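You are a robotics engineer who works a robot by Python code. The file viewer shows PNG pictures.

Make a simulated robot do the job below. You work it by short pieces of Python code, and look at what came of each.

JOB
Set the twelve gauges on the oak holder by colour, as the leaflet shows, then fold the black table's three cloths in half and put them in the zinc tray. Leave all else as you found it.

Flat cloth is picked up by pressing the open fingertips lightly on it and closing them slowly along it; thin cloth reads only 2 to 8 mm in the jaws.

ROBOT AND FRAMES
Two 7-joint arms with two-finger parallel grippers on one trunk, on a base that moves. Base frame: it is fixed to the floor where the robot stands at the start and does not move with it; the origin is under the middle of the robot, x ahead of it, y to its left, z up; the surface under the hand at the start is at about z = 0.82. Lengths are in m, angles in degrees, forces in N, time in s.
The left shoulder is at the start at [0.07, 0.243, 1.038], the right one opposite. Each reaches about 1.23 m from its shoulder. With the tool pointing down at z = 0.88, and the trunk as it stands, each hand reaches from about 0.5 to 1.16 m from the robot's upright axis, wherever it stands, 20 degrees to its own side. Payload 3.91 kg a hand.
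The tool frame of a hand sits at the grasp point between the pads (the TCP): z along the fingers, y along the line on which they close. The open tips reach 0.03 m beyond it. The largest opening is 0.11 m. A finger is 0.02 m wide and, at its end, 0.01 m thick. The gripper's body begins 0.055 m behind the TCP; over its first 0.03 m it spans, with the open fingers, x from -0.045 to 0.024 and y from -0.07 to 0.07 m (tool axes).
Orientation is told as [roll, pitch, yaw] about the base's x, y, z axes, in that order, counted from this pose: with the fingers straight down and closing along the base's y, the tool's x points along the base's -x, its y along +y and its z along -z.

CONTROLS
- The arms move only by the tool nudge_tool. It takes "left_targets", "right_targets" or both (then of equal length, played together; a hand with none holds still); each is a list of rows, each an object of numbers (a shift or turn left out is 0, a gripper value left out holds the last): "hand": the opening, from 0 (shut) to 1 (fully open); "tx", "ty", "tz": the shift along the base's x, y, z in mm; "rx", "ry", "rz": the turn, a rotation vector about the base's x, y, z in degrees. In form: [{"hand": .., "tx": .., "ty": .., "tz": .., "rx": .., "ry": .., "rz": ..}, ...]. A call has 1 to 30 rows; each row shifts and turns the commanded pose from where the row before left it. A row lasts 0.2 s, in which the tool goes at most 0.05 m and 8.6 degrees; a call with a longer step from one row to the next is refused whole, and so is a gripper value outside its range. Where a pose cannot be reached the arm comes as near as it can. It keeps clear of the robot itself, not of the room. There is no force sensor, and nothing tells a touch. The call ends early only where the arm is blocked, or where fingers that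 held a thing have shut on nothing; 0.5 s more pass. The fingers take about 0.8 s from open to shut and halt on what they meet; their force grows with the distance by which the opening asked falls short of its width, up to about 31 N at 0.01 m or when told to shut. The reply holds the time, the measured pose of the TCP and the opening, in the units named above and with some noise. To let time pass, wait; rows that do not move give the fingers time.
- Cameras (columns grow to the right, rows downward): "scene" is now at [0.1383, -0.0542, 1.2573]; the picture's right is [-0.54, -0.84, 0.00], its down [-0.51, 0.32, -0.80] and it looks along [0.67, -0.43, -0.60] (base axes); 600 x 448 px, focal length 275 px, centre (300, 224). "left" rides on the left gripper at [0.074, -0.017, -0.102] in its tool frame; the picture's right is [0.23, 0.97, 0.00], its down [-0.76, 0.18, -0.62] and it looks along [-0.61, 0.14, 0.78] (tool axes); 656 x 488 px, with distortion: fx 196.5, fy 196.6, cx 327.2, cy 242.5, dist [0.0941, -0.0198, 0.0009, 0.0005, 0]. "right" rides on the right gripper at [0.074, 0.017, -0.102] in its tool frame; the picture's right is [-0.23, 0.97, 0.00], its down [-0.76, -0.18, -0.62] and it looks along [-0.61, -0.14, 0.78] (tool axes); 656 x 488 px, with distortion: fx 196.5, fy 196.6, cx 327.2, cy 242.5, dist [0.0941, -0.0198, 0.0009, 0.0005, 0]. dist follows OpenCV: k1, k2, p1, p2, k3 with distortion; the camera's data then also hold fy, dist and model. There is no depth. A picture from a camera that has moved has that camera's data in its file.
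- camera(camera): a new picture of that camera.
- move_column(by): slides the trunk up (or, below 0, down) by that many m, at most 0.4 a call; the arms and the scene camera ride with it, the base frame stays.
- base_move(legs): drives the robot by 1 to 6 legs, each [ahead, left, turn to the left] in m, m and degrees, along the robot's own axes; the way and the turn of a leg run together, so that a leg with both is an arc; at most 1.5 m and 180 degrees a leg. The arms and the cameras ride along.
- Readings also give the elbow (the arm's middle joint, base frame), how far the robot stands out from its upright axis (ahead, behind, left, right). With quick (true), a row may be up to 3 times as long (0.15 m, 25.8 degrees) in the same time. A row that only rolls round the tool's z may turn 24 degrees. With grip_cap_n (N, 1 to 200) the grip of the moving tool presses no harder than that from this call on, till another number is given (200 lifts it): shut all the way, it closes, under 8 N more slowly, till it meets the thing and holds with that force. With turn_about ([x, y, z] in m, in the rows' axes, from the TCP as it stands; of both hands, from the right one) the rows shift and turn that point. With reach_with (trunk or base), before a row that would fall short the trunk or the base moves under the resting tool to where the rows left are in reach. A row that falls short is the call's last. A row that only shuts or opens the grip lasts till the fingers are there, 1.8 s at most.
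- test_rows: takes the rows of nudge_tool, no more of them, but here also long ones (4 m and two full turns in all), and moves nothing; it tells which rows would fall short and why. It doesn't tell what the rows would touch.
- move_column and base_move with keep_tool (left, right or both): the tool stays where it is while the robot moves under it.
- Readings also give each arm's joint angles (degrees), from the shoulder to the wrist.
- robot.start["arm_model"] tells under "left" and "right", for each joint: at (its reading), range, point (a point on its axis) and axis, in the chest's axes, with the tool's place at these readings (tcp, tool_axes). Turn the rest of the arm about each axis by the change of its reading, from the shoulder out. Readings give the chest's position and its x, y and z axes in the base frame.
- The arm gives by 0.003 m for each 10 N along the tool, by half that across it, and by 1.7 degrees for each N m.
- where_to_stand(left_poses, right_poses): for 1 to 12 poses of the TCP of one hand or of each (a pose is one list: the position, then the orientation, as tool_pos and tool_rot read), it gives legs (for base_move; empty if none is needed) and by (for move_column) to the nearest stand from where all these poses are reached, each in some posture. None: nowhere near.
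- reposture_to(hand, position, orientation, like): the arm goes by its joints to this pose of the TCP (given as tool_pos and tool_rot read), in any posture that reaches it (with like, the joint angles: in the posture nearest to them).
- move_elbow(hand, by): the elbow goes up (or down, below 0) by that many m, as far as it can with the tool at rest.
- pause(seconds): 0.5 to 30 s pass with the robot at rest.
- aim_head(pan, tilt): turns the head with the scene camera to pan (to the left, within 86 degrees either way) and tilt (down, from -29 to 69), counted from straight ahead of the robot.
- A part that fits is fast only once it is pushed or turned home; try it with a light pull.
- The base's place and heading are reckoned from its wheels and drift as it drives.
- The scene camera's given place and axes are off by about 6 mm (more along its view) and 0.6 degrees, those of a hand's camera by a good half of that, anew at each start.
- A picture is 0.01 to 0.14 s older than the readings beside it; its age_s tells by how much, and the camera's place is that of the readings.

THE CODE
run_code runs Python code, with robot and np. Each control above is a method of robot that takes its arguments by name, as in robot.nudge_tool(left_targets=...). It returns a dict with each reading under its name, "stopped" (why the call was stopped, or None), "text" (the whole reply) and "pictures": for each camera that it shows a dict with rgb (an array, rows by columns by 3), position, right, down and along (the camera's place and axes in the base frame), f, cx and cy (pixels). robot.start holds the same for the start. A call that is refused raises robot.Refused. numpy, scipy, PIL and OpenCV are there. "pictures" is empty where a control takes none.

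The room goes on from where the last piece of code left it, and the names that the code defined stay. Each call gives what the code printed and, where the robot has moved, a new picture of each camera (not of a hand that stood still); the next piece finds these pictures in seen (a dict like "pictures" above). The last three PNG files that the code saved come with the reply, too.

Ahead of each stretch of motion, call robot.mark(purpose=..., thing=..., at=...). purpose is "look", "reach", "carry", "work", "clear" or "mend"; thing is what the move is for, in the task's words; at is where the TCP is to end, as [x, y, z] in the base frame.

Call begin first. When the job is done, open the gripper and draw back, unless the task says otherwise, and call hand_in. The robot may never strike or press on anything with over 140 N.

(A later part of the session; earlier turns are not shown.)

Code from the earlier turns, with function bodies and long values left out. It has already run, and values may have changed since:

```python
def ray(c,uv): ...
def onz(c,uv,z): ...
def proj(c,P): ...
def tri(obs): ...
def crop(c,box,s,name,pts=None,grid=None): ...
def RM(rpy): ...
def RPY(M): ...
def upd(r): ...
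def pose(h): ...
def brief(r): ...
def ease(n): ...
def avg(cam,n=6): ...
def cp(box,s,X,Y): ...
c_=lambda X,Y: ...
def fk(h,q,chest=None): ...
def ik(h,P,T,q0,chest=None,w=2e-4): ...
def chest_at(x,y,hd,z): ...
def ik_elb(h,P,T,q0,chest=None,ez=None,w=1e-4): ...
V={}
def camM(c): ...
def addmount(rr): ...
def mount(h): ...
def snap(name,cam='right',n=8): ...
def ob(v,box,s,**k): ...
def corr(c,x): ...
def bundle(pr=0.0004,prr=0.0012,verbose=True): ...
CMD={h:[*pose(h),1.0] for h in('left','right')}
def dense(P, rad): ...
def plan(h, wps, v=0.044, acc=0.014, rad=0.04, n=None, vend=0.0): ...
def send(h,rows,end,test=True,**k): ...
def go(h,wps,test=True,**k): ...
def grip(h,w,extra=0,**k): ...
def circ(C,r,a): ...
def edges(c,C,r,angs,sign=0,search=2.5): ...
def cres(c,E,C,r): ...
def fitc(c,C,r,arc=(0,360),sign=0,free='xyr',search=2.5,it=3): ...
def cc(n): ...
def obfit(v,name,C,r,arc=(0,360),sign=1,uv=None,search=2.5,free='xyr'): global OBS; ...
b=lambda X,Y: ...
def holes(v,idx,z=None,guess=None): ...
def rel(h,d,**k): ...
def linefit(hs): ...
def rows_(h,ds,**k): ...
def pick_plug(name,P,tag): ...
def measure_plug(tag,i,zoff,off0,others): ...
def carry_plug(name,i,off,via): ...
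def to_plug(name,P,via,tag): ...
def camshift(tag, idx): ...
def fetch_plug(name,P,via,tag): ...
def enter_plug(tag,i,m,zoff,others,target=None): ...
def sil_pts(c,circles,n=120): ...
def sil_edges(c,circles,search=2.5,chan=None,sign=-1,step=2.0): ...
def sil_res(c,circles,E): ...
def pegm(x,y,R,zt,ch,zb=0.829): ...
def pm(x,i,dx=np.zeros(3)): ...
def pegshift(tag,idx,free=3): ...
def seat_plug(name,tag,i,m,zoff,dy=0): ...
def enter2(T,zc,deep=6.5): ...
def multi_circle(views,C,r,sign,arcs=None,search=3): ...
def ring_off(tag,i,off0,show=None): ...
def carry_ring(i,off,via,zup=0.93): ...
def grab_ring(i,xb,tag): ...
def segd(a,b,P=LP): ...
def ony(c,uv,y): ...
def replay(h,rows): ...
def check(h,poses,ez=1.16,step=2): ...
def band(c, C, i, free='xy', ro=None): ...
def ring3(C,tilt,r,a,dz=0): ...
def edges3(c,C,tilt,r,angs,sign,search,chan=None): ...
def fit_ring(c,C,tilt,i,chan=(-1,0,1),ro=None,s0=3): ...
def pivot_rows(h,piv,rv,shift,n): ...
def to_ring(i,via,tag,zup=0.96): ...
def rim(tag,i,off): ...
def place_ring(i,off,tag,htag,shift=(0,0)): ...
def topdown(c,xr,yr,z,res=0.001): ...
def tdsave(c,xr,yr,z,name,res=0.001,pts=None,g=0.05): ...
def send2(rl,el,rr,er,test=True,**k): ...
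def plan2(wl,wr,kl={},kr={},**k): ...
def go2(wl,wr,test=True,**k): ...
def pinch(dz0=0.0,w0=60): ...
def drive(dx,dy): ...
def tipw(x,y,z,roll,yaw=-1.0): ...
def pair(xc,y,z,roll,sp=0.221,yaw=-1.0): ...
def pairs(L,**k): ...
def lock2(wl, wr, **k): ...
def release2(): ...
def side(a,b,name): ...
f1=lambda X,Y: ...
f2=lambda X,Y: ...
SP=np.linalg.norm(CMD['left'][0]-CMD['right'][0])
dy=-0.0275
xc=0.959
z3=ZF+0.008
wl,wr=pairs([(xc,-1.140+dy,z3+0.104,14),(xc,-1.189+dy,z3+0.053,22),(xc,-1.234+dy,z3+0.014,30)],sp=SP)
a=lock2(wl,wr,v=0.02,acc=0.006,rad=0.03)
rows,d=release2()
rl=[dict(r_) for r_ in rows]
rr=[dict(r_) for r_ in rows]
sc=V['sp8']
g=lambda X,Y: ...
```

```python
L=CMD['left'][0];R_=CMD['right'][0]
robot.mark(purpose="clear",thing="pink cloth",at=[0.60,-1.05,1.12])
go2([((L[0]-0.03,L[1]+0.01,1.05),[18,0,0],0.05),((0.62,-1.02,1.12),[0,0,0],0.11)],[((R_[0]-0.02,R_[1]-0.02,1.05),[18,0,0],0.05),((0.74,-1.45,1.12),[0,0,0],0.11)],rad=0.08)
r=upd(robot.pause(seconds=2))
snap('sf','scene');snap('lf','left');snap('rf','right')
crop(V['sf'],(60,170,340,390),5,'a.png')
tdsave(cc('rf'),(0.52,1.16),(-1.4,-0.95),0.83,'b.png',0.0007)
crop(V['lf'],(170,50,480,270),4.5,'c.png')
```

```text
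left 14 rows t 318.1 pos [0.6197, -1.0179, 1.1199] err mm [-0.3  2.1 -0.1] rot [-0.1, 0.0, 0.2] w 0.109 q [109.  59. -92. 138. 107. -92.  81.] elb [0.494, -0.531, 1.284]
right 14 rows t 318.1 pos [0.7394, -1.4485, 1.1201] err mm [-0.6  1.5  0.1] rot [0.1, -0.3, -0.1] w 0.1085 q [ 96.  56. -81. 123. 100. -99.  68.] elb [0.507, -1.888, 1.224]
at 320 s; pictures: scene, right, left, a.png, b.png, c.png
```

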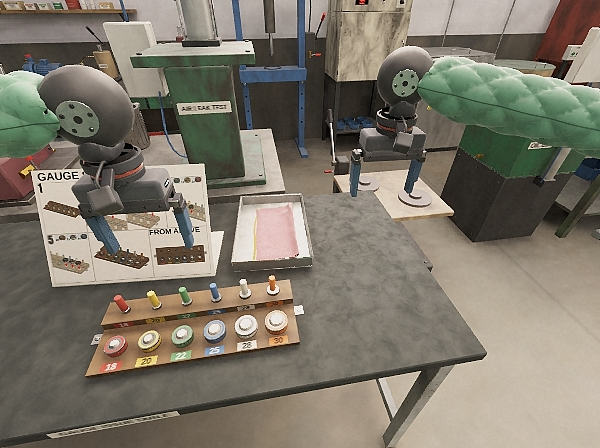

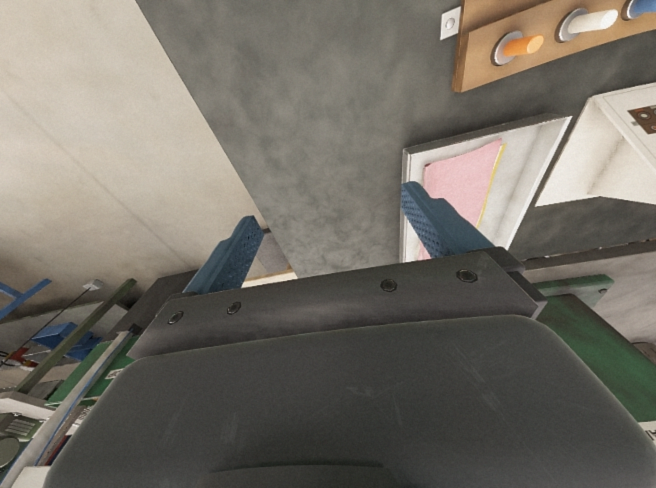

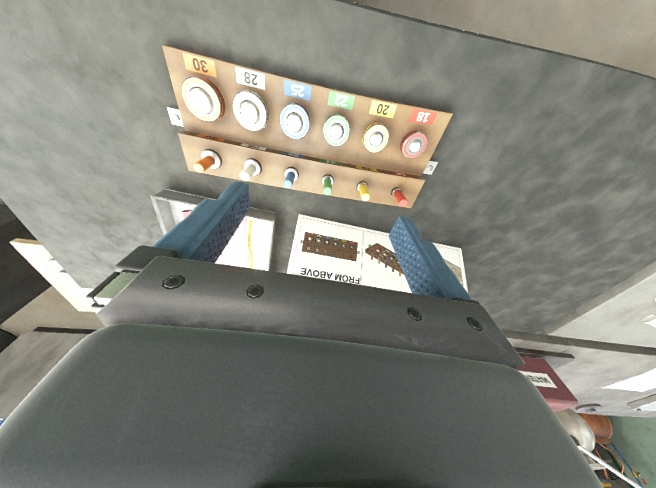

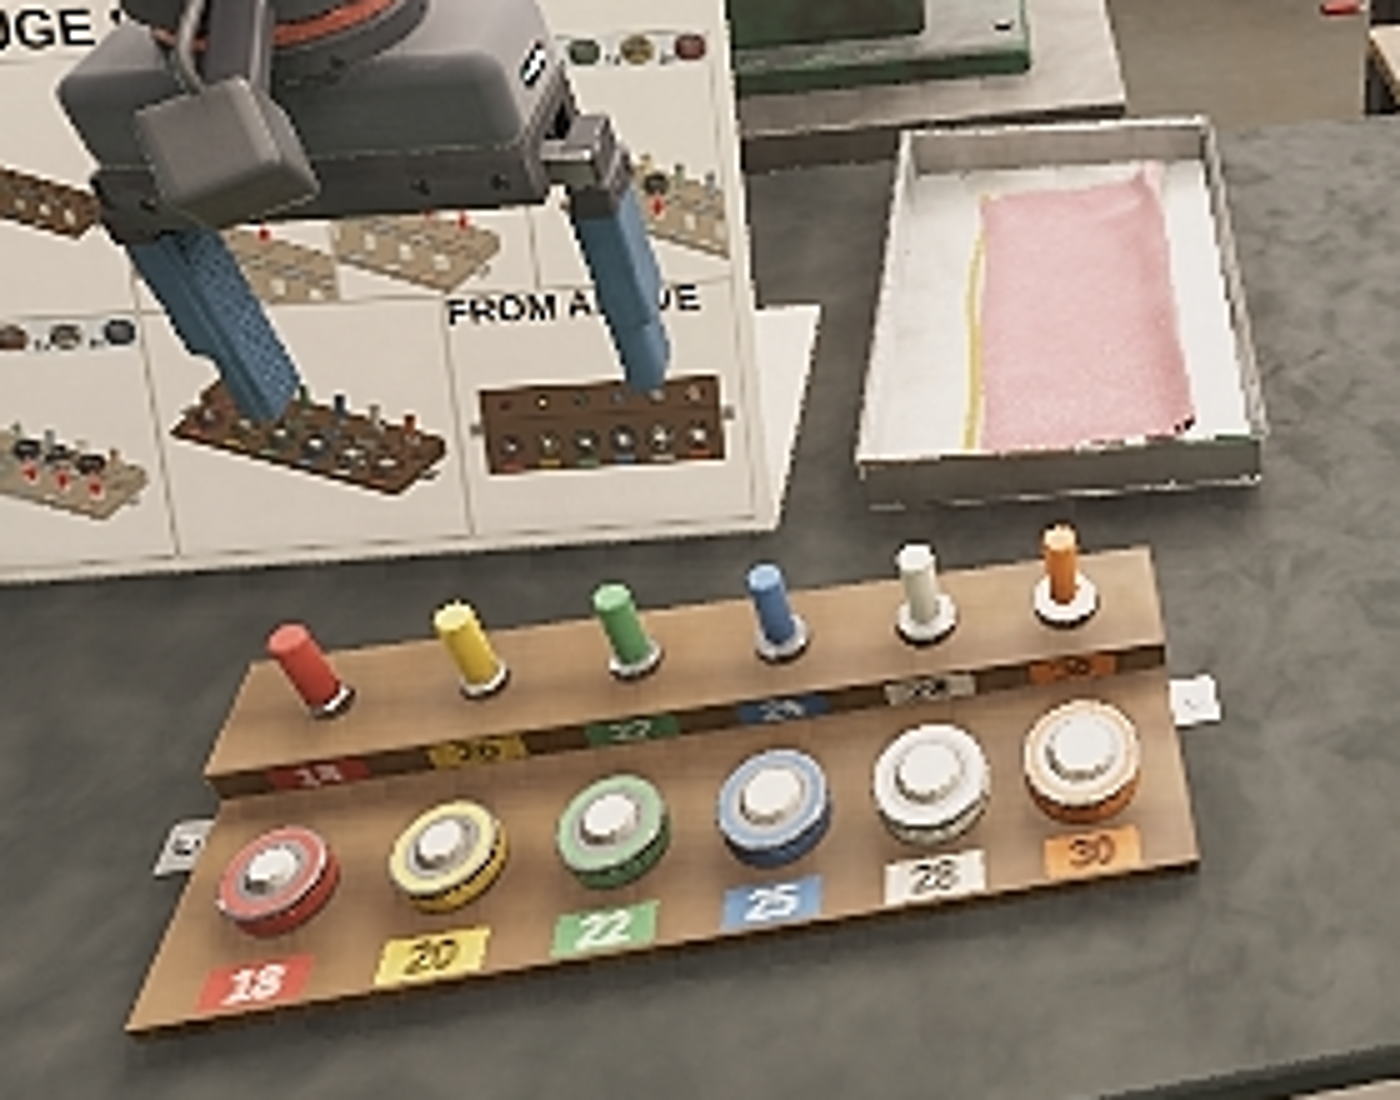

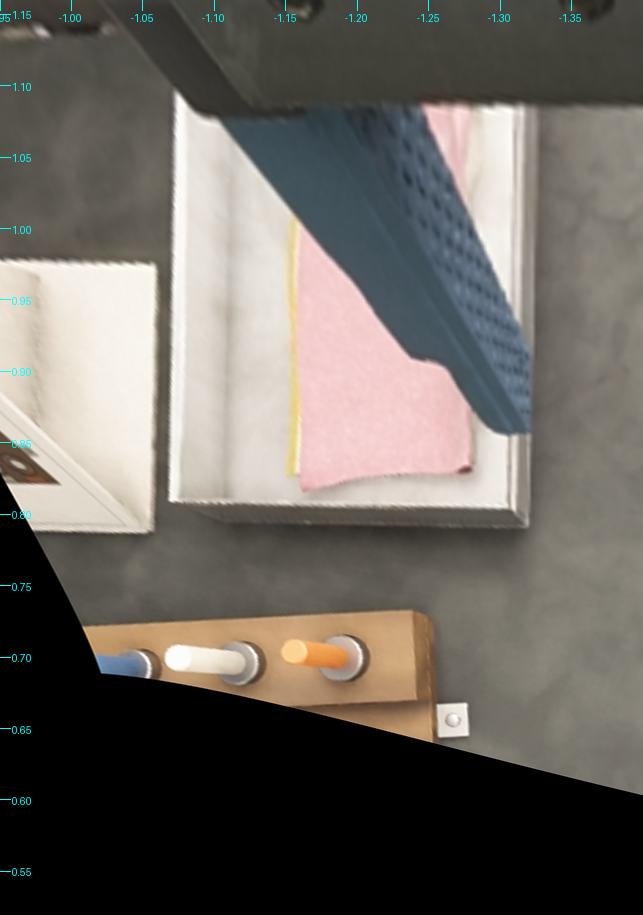

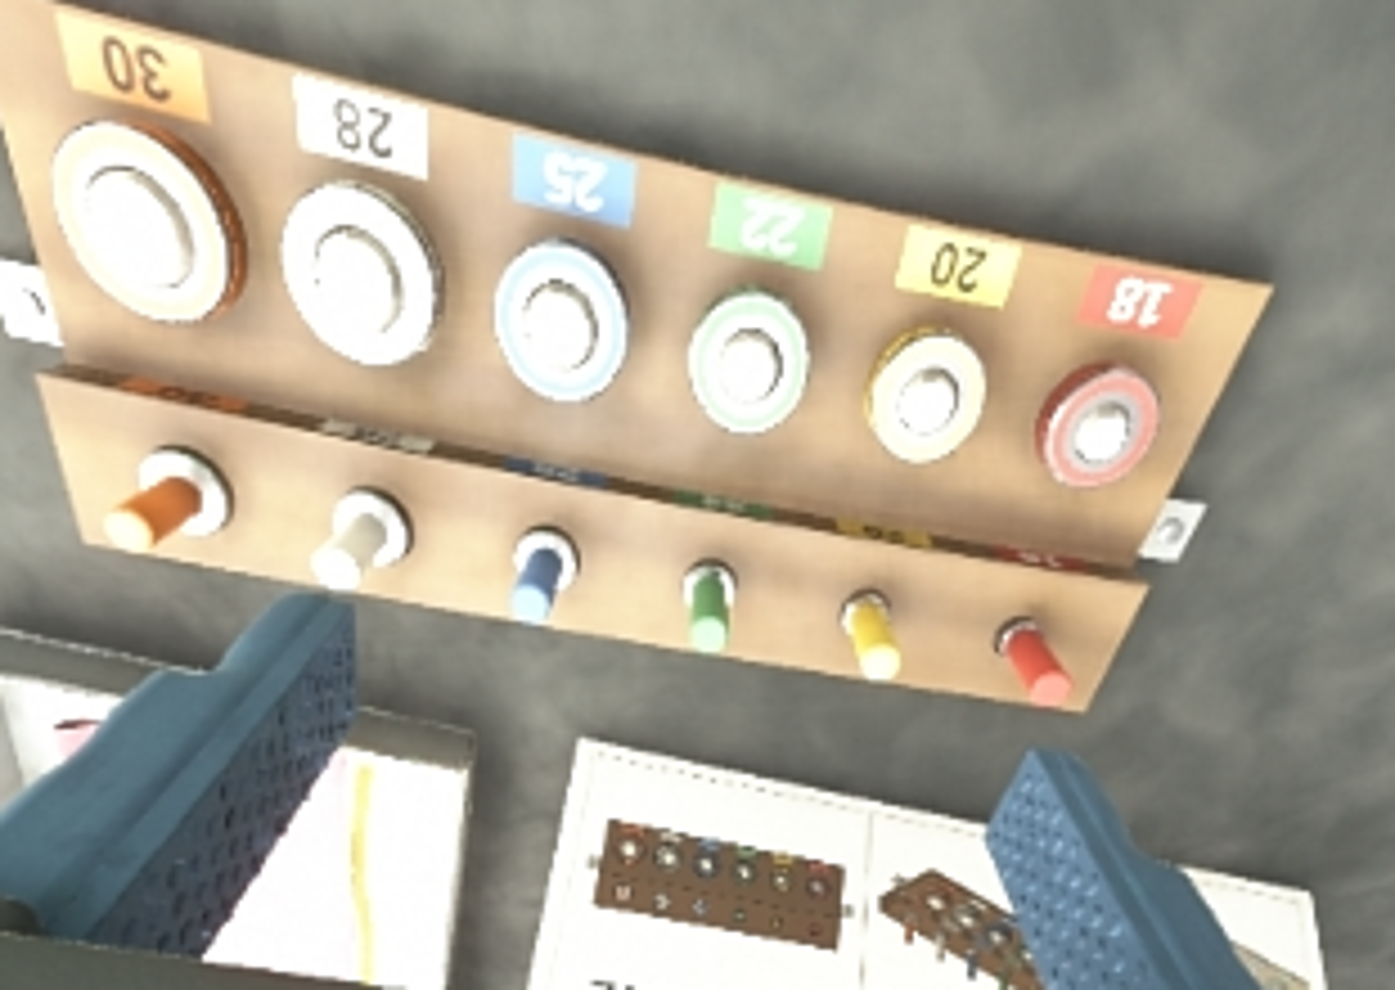

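Request:
hand_in()

```text
Handed in.
```

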